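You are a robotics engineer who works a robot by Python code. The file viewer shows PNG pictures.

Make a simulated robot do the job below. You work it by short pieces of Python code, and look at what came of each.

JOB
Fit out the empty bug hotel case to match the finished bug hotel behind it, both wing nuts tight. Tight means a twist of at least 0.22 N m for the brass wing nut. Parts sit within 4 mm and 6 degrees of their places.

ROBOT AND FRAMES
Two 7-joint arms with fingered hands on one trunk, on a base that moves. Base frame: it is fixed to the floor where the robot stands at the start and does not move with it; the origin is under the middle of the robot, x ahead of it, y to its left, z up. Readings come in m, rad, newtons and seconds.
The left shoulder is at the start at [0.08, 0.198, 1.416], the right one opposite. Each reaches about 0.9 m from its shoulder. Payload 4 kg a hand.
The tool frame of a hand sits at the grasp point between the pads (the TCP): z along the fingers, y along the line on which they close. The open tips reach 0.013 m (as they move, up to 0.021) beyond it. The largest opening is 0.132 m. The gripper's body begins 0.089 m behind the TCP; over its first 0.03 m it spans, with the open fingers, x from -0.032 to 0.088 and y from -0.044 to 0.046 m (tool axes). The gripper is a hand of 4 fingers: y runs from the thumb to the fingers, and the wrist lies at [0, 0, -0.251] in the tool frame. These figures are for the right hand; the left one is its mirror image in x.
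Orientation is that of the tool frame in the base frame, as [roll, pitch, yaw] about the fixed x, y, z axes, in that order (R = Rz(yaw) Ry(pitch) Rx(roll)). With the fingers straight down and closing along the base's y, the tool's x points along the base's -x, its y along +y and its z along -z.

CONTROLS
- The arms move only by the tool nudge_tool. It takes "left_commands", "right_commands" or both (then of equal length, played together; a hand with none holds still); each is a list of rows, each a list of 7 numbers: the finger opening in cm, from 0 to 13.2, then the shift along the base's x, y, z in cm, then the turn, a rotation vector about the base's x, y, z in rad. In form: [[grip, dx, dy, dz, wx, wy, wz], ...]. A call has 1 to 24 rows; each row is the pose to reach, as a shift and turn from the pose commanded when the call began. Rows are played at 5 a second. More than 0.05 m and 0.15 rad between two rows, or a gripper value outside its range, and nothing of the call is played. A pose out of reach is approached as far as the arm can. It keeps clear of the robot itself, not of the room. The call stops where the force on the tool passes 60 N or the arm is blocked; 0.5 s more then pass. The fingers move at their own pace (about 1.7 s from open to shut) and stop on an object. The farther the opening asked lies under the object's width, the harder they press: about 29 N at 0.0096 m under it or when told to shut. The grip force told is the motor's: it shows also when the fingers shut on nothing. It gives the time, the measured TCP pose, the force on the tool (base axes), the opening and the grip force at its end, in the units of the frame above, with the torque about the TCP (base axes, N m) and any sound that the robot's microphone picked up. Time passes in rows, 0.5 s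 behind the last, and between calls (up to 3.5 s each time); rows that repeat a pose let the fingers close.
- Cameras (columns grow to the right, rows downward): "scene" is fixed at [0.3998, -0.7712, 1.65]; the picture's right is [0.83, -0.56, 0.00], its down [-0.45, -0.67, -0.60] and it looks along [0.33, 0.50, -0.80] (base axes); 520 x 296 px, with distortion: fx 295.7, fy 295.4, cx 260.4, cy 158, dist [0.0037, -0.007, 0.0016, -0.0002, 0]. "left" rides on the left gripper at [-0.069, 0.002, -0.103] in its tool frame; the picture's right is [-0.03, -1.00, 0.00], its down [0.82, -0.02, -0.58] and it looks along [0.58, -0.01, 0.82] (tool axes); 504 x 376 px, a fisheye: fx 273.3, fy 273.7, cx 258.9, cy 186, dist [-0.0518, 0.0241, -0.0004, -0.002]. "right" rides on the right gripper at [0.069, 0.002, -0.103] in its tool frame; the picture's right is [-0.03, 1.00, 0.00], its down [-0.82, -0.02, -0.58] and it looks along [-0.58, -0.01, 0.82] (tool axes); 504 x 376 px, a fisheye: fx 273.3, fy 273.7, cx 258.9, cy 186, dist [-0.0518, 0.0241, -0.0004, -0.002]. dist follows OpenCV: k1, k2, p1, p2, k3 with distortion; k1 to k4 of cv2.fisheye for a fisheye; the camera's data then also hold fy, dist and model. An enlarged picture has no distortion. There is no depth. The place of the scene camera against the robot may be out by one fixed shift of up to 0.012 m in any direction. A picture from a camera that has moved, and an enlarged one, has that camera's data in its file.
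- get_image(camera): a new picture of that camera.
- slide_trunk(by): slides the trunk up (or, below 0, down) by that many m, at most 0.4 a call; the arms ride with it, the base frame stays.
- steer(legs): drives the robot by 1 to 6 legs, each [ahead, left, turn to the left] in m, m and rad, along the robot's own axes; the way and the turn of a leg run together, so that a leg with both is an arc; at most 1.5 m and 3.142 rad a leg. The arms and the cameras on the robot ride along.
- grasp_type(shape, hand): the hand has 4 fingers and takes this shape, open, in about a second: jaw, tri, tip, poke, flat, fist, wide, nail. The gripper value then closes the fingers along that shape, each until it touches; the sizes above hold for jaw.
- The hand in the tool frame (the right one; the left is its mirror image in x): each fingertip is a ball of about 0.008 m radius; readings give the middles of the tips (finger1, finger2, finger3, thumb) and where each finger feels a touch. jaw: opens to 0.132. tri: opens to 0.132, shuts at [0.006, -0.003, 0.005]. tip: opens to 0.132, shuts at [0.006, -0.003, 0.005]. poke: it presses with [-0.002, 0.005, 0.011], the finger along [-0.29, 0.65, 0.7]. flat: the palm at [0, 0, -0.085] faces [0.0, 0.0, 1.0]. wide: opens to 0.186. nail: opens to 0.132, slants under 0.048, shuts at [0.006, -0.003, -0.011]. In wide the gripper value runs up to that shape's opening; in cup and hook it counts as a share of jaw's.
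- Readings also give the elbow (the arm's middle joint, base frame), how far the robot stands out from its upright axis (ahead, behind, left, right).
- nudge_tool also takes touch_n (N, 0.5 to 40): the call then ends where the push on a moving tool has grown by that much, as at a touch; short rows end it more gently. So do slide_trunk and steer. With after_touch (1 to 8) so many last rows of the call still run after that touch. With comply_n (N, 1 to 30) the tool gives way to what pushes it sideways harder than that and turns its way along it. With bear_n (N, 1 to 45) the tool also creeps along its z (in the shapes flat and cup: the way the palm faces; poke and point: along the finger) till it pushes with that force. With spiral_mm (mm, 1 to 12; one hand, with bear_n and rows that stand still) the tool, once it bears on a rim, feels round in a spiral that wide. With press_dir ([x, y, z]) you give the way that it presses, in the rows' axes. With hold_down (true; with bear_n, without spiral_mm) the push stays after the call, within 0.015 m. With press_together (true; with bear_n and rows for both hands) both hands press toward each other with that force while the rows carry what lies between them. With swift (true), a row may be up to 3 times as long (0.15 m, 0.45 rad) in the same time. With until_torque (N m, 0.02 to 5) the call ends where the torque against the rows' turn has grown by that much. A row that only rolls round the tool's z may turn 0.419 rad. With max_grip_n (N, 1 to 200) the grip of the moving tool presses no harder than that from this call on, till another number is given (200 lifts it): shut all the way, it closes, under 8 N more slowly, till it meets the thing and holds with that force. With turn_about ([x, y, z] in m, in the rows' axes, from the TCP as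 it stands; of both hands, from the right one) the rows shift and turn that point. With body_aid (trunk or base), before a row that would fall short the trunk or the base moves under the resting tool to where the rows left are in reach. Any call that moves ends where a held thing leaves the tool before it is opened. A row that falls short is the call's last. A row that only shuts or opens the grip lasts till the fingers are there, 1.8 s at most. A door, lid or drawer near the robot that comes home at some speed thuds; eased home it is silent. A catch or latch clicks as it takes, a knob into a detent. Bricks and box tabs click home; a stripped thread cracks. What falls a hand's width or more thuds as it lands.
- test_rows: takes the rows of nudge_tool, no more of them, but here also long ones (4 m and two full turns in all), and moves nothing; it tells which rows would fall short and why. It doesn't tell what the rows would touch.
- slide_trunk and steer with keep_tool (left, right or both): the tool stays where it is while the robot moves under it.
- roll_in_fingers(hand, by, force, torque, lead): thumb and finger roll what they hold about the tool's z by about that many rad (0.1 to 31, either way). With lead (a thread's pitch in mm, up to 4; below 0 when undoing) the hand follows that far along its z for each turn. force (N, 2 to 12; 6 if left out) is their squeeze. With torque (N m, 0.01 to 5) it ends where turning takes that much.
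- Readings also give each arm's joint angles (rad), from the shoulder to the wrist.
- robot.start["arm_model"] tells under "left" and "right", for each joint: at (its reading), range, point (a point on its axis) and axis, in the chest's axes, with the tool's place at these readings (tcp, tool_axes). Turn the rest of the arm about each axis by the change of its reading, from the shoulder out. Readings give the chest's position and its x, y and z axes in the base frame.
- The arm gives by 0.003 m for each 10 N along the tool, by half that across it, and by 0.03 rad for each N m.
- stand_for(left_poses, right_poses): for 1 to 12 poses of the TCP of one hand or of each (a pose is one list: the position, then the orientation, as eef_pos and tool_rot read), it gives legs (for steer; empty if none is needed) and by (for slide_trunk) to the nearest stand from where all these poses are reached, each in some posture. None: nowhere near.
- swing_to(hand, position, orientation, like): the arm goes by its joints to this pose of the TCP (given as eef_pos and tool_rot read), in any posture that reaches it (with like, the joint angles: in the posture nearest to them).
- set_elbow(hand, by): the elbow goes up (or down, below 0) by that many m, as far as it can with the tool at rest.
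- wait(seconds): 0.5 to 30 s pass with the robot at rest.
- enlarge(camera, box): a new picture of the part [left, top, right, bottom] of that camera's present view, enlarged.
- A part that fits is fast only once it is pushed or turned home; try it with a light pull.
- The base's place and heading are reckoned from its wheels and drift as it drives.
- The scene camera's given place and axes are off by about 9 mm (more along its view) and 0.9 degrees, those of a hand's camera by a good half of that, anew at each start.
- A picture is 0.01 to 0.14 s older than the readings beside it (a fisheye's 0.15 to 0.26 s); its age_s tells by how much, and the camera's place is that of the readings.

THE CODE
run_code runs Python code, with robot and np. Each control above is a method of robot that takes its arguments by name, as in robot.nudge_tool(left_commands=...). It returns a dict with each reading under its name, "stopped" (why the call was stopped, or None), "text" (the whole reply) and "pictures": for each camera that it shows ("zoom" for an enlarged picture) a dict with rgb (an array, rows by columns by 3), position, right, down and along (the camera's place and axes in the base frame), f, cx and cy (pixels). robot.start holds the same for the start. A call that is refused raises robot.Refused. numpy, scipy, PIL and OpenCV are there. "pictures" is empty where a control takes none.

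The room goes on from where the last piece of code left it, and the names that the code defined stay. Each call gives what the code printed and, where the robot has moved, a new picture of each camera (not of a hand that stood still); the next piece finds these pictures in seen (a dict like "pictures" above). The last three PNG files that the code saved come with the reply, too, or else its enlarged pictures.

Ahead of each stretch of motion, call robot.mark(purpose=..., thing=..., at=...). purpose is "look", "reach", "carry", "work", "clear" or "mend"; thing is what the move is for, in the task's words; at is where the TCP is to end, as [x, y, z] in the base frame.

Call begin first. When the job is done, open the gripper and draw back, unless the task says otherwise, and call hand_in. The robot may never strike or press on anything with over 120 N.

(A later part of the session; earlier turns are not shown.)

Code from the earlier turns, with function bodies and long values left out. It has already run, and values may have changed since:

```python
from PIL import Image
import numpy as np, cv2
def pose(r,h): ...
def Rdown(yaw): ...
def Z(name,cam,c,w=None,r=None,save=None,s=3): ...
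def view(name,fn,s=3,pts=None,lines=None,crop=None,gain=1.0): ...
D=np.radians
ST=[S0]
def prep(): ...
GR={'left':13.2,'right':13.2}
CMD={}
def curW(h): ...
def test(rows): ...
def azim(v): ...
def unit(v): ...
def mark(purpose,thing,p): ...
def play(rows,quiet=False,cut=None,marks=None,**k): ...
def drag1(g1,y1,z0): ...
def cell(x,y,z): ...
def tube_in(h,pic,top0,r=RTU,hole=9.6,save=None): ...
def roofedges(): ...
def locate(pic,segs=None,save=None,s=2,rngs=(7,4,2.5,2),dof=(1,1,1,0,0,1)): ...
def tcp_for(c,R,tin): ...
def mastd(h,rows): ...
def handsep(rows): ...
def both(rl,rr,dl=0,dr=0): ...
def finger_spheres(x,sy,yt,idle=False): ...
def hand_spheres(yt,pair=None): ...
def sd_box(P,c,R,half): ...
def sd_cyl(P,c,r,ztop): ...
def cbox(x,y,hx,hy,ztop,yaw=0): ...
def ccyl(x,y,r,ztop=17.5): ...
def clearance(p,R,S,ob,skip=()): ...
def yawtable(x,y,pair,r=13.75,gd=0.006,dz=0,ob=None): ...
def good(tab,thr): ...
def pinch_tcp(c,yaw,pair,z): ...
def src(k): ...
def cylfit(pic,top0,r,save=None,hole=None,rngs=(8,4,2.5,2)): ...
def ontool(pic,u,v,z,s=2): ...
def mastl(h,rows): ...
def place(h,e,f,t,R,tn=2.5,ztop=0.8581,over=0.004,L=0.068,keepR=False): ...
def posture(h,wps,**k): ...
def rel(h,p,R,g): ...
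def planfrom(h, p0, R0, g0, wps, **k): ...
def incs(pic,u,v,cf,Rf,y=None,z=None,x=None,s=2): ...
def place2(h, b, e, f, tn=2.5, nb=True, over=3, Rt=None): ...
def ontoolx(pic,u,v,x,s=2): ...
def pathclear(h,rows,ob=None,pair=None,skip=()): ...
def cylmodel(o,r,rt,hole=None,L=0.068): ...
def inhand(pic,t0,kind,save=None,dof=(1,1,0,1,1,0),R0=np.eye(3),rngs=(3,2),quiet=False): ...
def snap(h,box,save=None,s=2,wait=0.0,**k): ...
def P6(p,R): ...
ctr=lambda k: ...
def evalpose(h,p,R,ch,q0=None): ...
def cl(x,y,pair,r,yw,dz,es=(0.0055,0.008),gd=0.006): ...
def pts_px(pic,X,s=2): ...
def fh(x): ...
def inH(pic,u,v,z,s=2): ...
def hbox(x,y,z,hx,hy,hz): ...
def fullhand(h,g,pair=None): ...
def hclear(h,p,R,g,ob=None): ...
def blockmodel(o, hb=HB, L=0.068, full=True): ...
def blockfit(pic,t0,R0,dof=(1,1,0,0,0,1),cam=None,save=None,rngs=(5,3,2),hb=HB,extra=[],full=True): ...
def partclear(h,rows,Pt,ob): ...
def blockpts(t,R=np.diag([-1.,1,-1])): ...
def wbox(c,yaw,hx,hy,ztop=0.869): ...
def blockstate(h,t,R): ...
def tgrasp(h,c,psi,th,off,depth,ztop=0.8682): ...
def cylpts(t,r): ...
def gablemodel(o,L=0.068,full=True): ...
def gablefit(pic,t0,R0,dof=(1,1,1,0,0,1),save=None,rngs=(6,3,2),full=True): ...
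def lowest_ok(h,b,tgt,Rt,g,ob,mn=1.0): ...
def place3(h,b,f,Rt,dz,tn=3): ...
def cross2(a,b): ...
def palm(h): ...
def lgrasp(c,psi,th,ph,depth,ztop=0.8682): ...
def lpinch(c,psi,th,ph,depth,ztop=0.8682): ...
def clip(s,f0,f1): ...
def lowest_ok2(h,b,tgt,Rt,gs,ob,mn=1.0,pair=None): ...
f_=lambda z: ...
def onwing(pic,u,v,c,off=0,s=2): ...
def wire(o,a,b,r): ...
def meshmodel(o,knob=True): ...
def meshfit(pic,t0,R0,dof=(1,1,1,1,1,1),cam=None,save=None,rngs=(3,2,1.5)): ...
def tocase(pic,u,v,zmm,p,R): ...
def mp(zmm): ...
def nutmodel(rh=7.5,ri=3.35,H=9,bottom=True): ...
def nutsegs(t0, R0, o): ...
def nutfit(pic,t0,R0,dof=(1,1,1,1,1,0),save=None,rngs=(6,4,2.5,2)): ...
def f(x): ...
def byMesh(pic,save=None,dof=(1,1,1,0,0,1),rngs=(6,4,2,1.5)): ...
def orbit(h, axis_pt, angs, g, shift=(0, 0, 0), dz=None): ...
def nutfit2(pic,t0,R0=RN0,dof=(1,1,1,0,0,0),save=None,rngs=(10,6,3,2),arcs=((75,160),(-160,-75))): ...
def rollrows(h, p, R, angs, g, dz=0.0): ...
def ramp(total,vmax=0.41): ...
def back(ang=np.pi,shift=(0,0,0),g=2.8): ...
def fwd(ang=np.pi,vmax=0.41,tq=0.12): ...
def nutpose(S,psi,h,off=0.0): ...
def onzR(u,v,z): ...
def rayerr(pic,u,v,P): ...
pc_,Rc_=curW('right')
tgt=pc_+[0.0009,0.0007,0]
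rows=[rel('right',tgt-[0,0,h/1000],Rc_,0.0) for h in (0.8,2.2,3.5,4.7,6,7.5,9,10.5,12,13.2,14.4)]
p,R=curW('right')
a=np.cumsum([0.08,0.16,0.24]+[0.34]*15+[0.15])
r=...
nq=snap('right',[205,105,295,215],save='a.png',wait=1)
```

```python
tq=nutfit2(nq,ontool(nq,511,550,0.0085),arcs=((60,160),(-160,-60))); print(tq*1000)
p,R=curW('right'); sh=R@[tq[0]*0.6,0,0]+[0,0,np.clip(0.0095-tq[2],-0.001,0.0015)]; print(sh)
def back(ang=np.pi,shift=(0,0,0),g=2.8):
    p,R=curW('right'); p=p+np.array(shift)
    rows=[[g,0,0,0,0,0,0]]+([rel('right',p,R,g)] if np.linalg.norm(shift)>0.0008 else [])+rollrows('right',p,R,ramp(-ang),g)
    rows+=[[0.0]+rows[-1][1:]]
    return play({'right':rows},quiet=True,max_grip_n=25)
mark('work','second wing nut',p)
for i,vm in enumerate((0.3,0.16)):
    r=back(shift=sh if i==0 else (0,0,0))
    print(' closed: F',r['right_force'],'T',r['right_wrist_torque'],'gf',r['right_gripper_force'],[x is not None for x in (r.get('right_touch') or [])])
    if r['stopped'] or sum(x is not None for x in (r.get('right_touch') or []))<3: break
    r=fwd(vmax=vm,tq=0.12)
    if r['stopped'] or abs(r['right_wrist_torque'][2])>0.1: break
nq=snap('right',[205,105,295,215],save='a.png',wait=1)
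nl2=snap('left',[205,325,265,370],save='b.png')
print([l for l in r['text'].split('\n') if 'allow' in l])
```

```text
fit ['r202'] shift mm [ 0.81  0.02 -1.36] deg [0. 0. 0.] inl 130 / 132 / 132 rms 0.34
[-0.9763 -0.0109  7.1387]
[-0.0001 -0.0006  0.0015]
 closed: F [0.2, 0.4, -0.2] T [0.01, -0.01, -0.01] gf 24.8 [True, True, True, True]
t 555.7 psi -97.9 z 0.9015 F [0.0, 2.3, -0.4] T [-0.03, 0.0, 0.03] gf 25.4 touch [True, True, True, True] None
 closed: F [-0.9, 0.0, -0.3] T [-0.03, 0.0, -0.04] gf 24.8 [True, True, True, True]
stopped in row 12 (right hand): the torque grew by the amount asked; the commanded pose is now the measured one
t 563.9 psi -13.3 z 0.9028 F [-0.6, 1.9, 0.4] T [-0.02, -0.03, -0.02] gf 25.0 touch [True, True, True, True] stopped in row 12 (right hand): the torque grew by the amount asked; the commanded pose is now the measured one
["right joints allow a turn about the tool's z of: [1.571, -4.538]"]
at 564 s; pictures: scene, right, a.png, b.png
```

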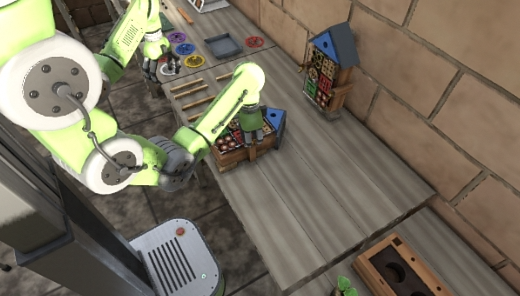

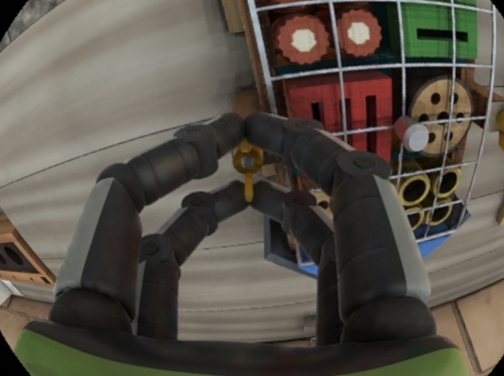

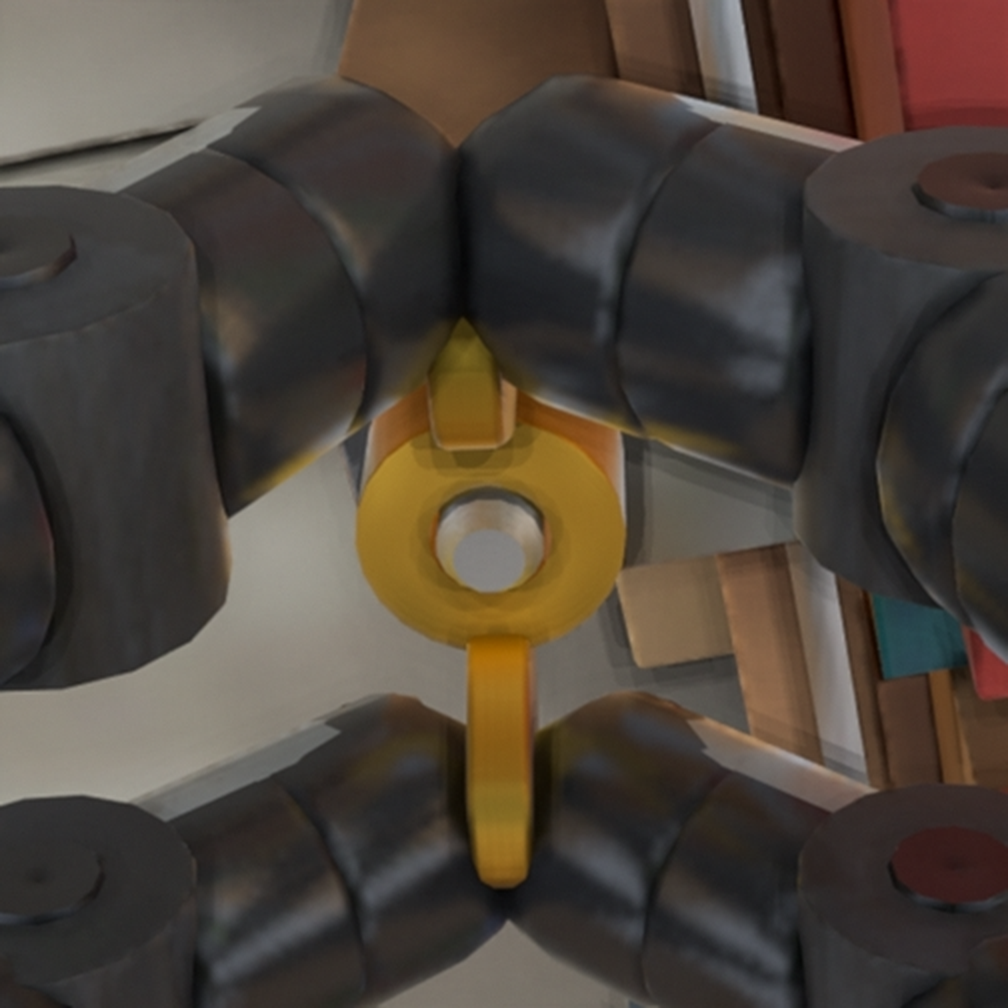

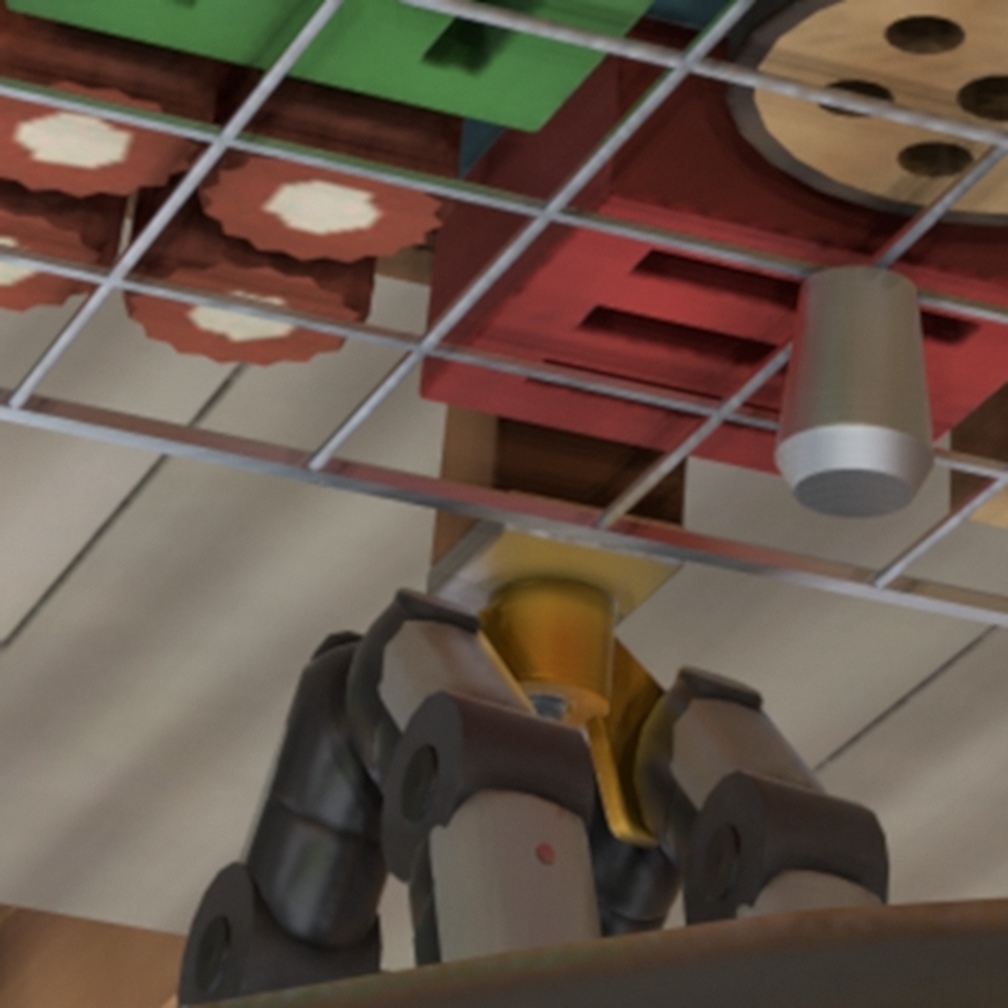

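```python
CMD.pop('right',None); p,R=curW('right'); psi0=np.degrees(azim(-R[:,0]))
a=list(np.arange(1,17)*0.03); a+=[a[-1]]*2
mark('work','second wing nut',p)
r=play({'right':rollrows('right',p,R,a,0.0)},until_torque=0.38)
print(psi0,np.degrees(azim(-pose(r,'right')[1][:,0])),r['right_touch'],r['right_fingertips'])
nq2=snap('right',[205,105,295,215],save='a.png',wait=1)
```

```text
right meas-cmd mm [ 0.5  0.5 -0.1] deg [-0.05  0.04  0.29]
t 568.3 stopped: None
right [ 0.7161 -0.2411  0.9027] rpy [179.7   0.1 139.5] F [2.2, 2.8, 0.6] T [-0.03, -0.06, 0.35] w 0.0008 gf 24.7 q [-0.38  0.08  0.31  1.42  2.33  2.26  1.85]
["right joints allow a turn about the tool's z of: [1.047, -5.061]", 'stops so far: 1']
-13.725273400041242 -40.54207266515762 [[0.0166, -0.0004, 0.0043], [-0.0192, 0.0017, 0.0055], [-0.0179, -0.002, 0.0048], [0.0171, -0.0059, 0.0031]] [[0.0177, 0.0028, 0.0039], [-0.0178, 0.0059, 0.0048], [-0.0186, -0.0074, 0.0045], [0.0197, -0.0088, 0.0056]]
at 568 s; pictures: scene, right, a.png
```

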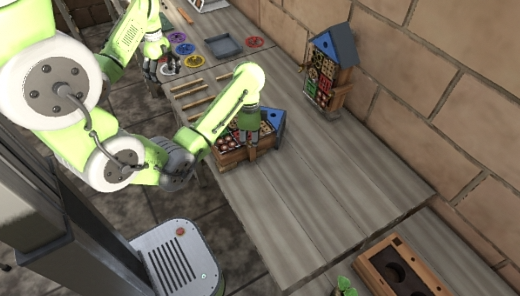

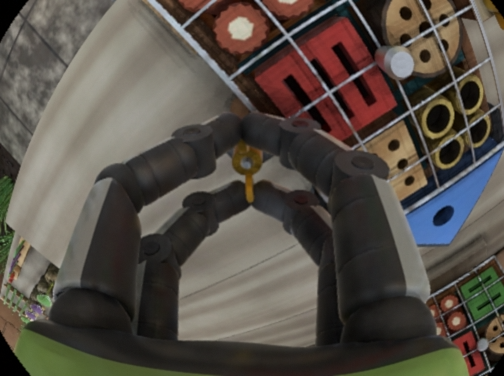

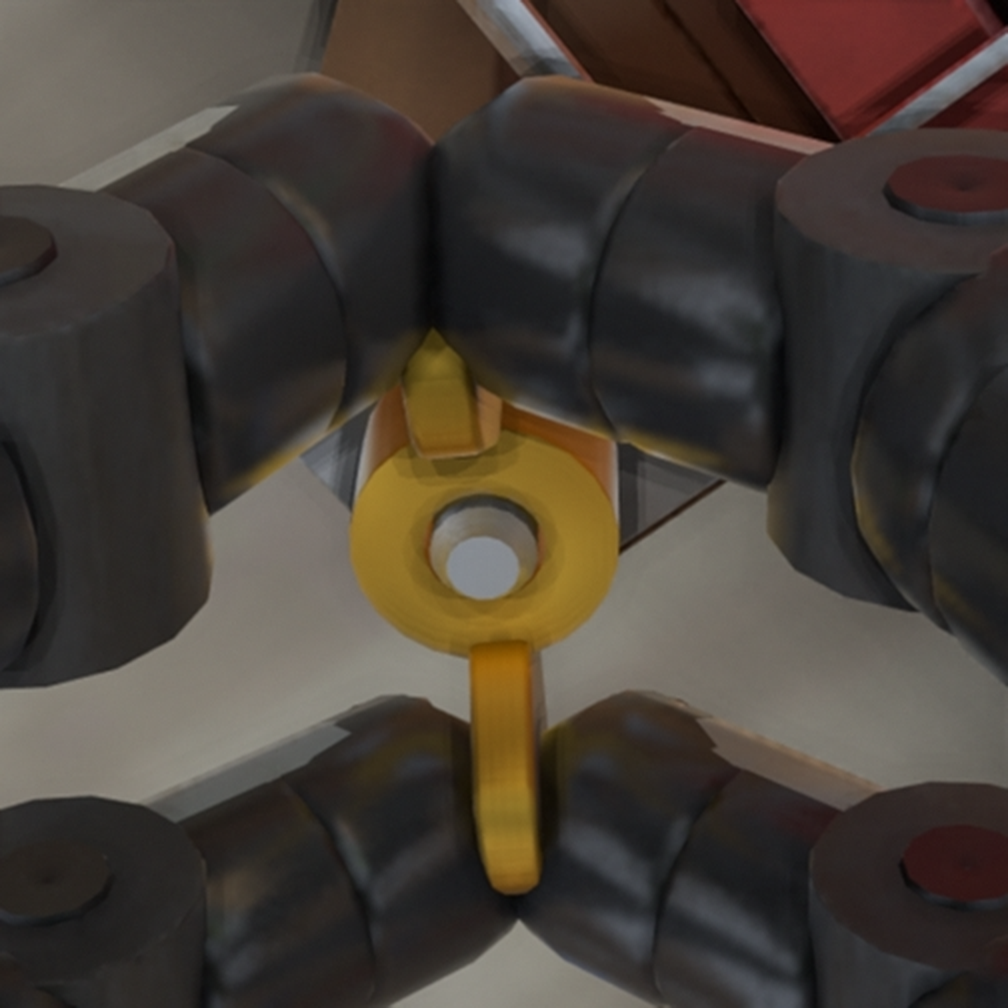

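```python
CMD.pop('right',None); p,R=curW('right')
pe=np.array([0.63,-0.19,1.05])
rl=[[3.2,0,0,0,0,0,0]]+planfrom('right',p,R,3.2,[(p+[0,0,0.04],R,3.2,0.02),(pe,Rdown(D(0)),9.0)])
tt=test({'right':rl}); ml=mastl('right',rl); print(len(rl),tt,ml,handsep(both([[GR['left'],0,0,0,0,0,0]],rl)))
if 'every row' in tt and min(ml)>0.08:
    mark('clear','second wing nut',pe); r=play({'right':rl})
    nf=snap('right',[150,80,350,300],save='a.png',wait=1)
    nl2=snap('left',[170,235,360,376],save='b.png')
    Z('s1','scene',(245,138),100,r=ST[0]); prep(); view('s1','c.png',2)
```

```text
10 every row is in reach
right fingertips at the last pose, as now bent (base frame): [[0.612, -0.187, 1.045], [0.648, -0.184, 1.044], [0.648, -0.197, 1.044], [0.611, -0.199, 1.044]] [0.22, 0.22, 0.222, 0.221, 0.216, 0.209, 0.201, 0.192, 0.185, 0.182] [392, 392, 392, 389, 382, 375, 369, 364, 361, 360]
right meas-cmd mm [ 0.5 -1.3  0.7] deg [-0.09  0.17 -0.6 ]
t 572.0 stopped: None
right [ 0.6307 -0.1899  1.0507] rpy [-179.9   -0.2  179.8] F [0.4, -0.5, -0.1] T [0.04, 0.01, 0.03] w 0.0876 gf 0.0 q [-0.6  -0.47  1.35  1.13  1.98  2.72  1.02]
["right joints allow a turn about the tool's z of: [2.094, -4.189]", 'stops so far: 1']
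at 572 s; pictures: scene, right, a.png, b.png, c.png
```

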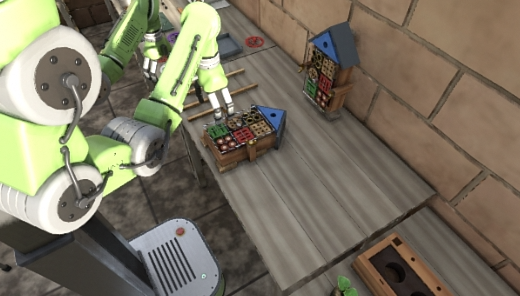

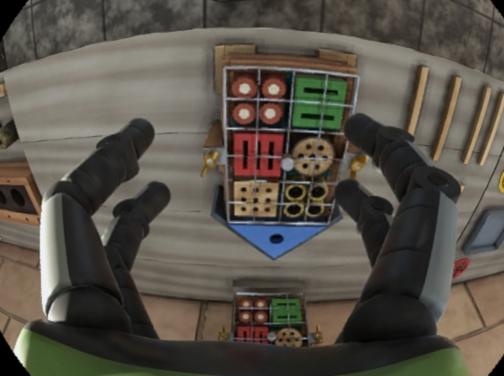

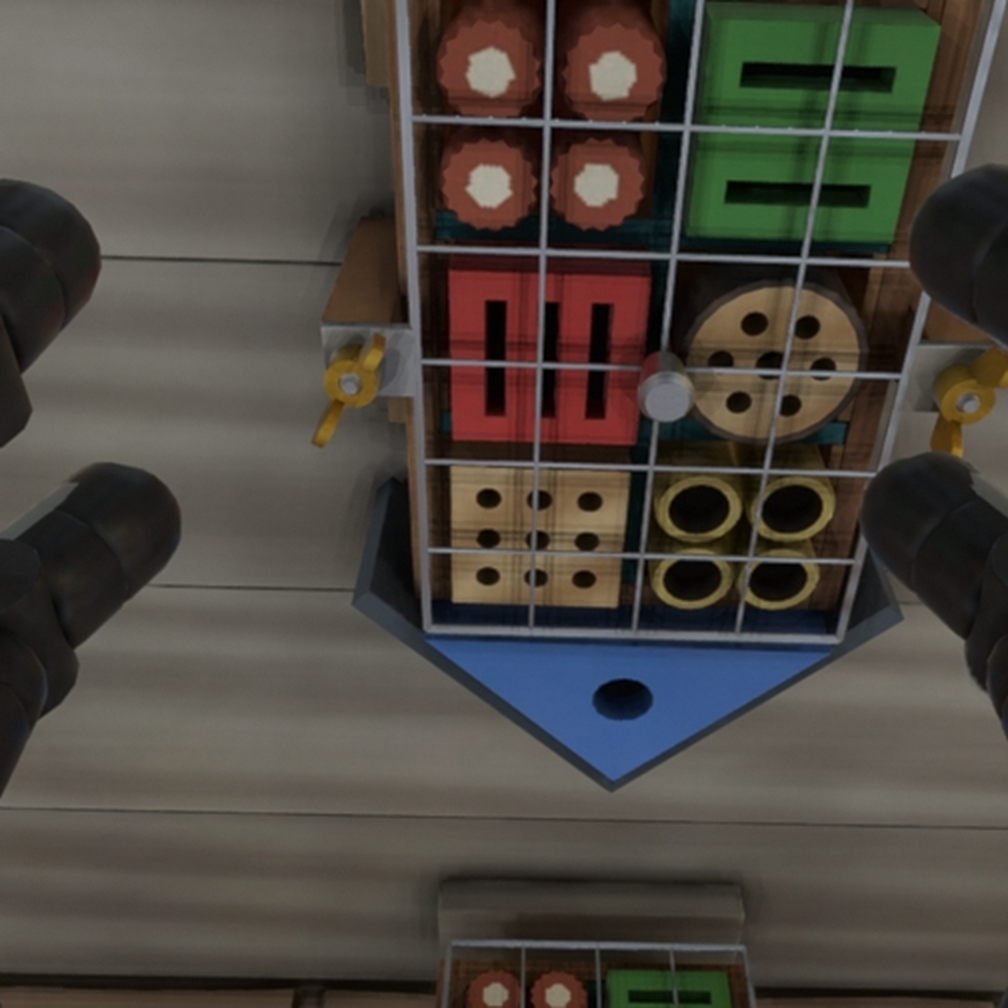

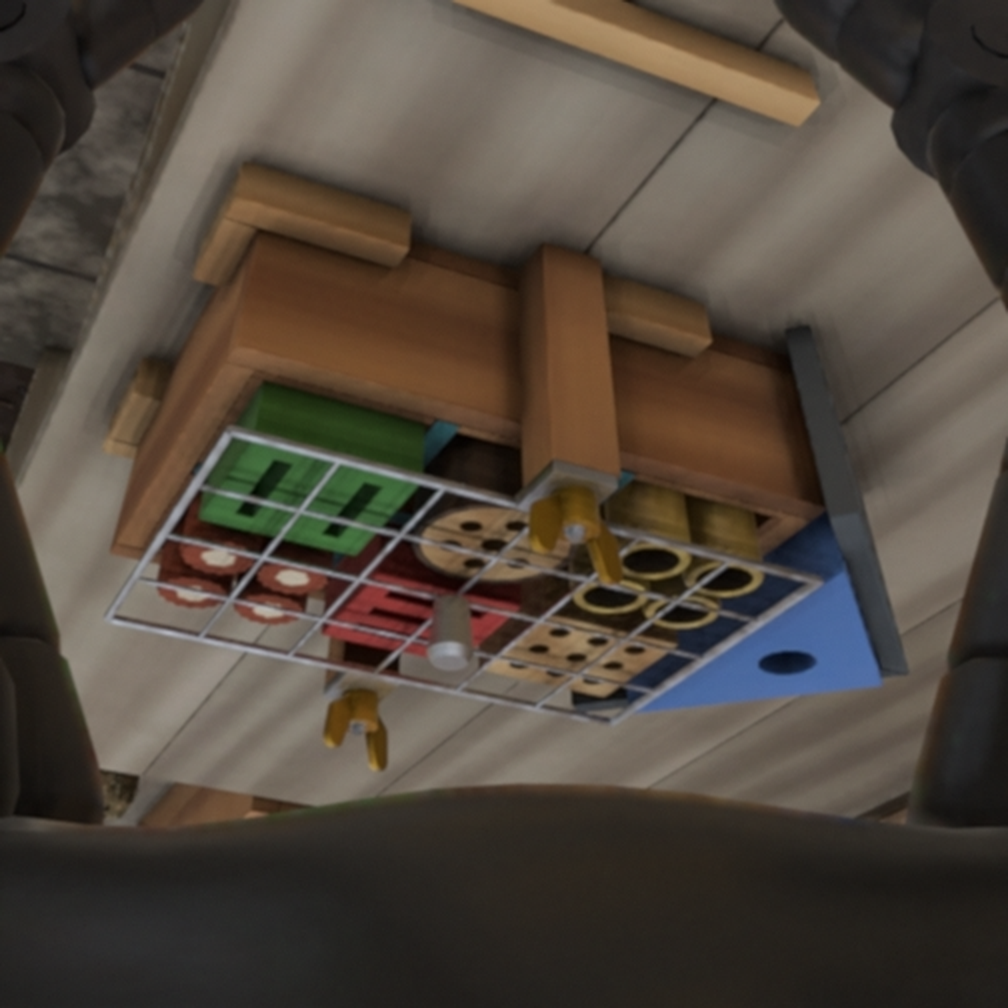

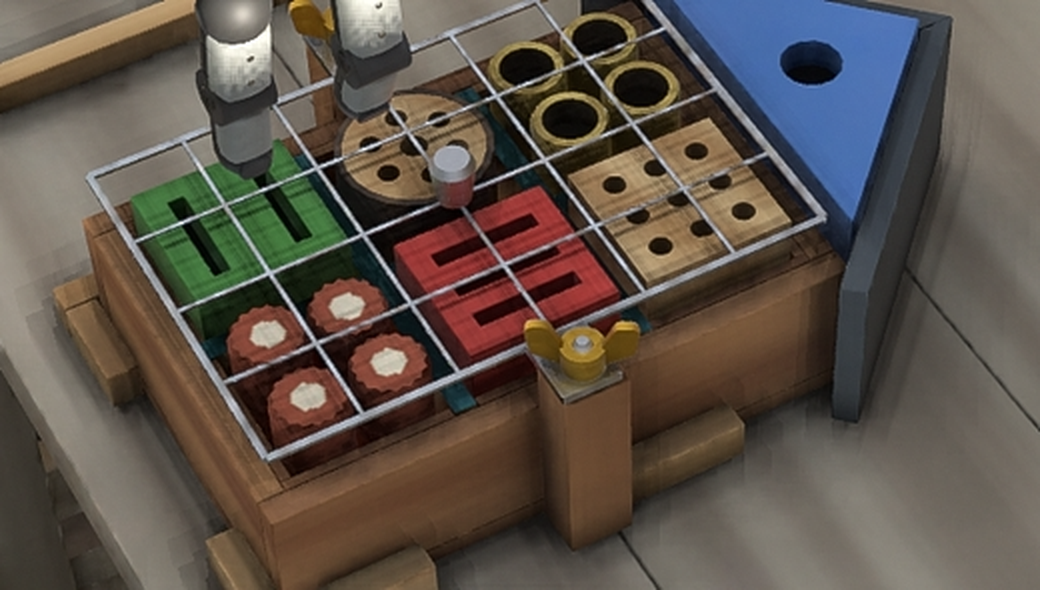

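```python
Z('s2','scene',(328,68),170,r=ST[0]); prep(); view('s2','a.png',2)
nf=snap('right',[180,30,400,360],save='b.png')
s0=robot.start['pictures']['scene']['rgb']; s1=robot.get_image(camera='scene')['pictures']['scene']['rgb']
Image.fromarray(np.vstack([s0,s1]).astype(np.uint8)).resize((1040,1184),Image.LANCZOS).save('c.png')
```

```text
at 572 s; pictures: a.png, b.png, c.png
```

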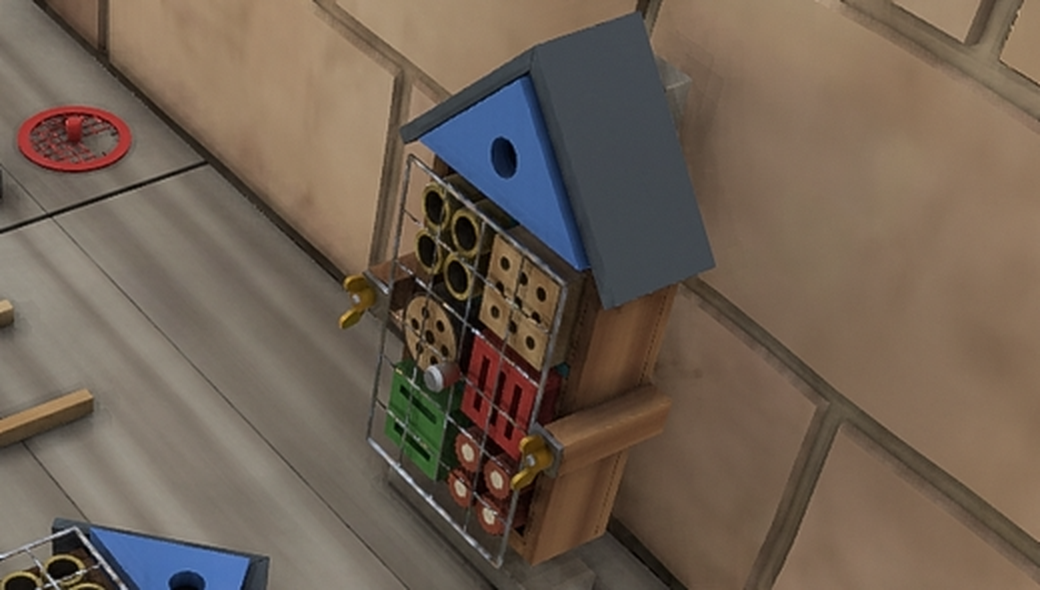

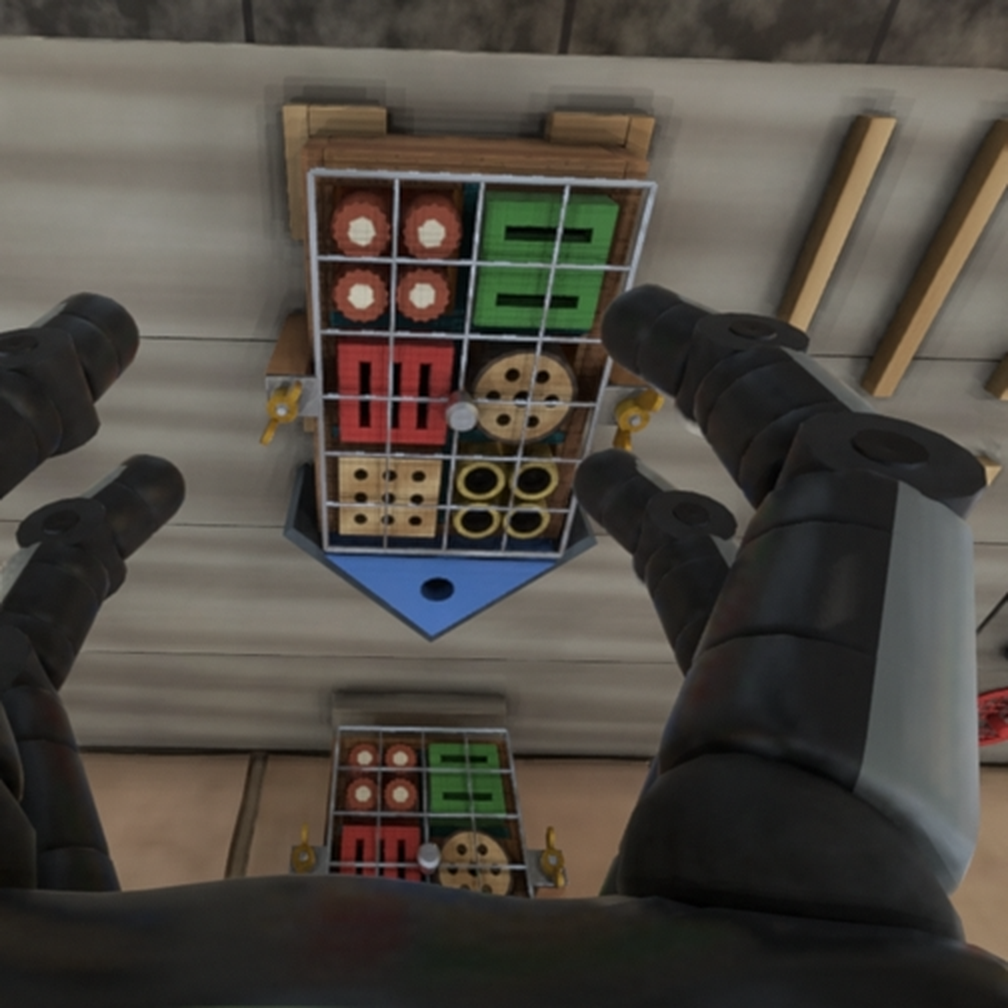

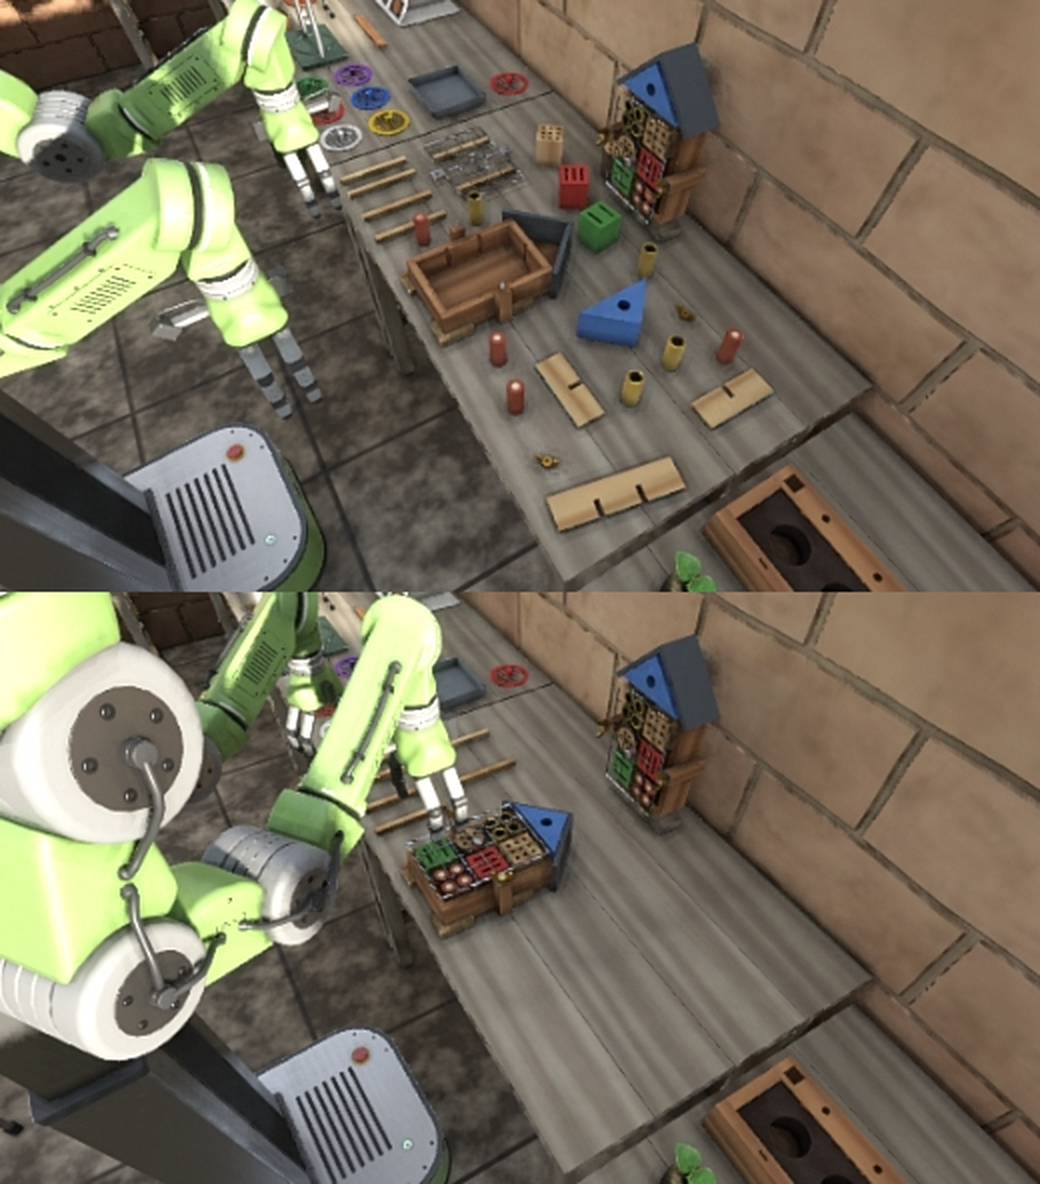

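Request:
hand_in()

```text
Handed in.
```

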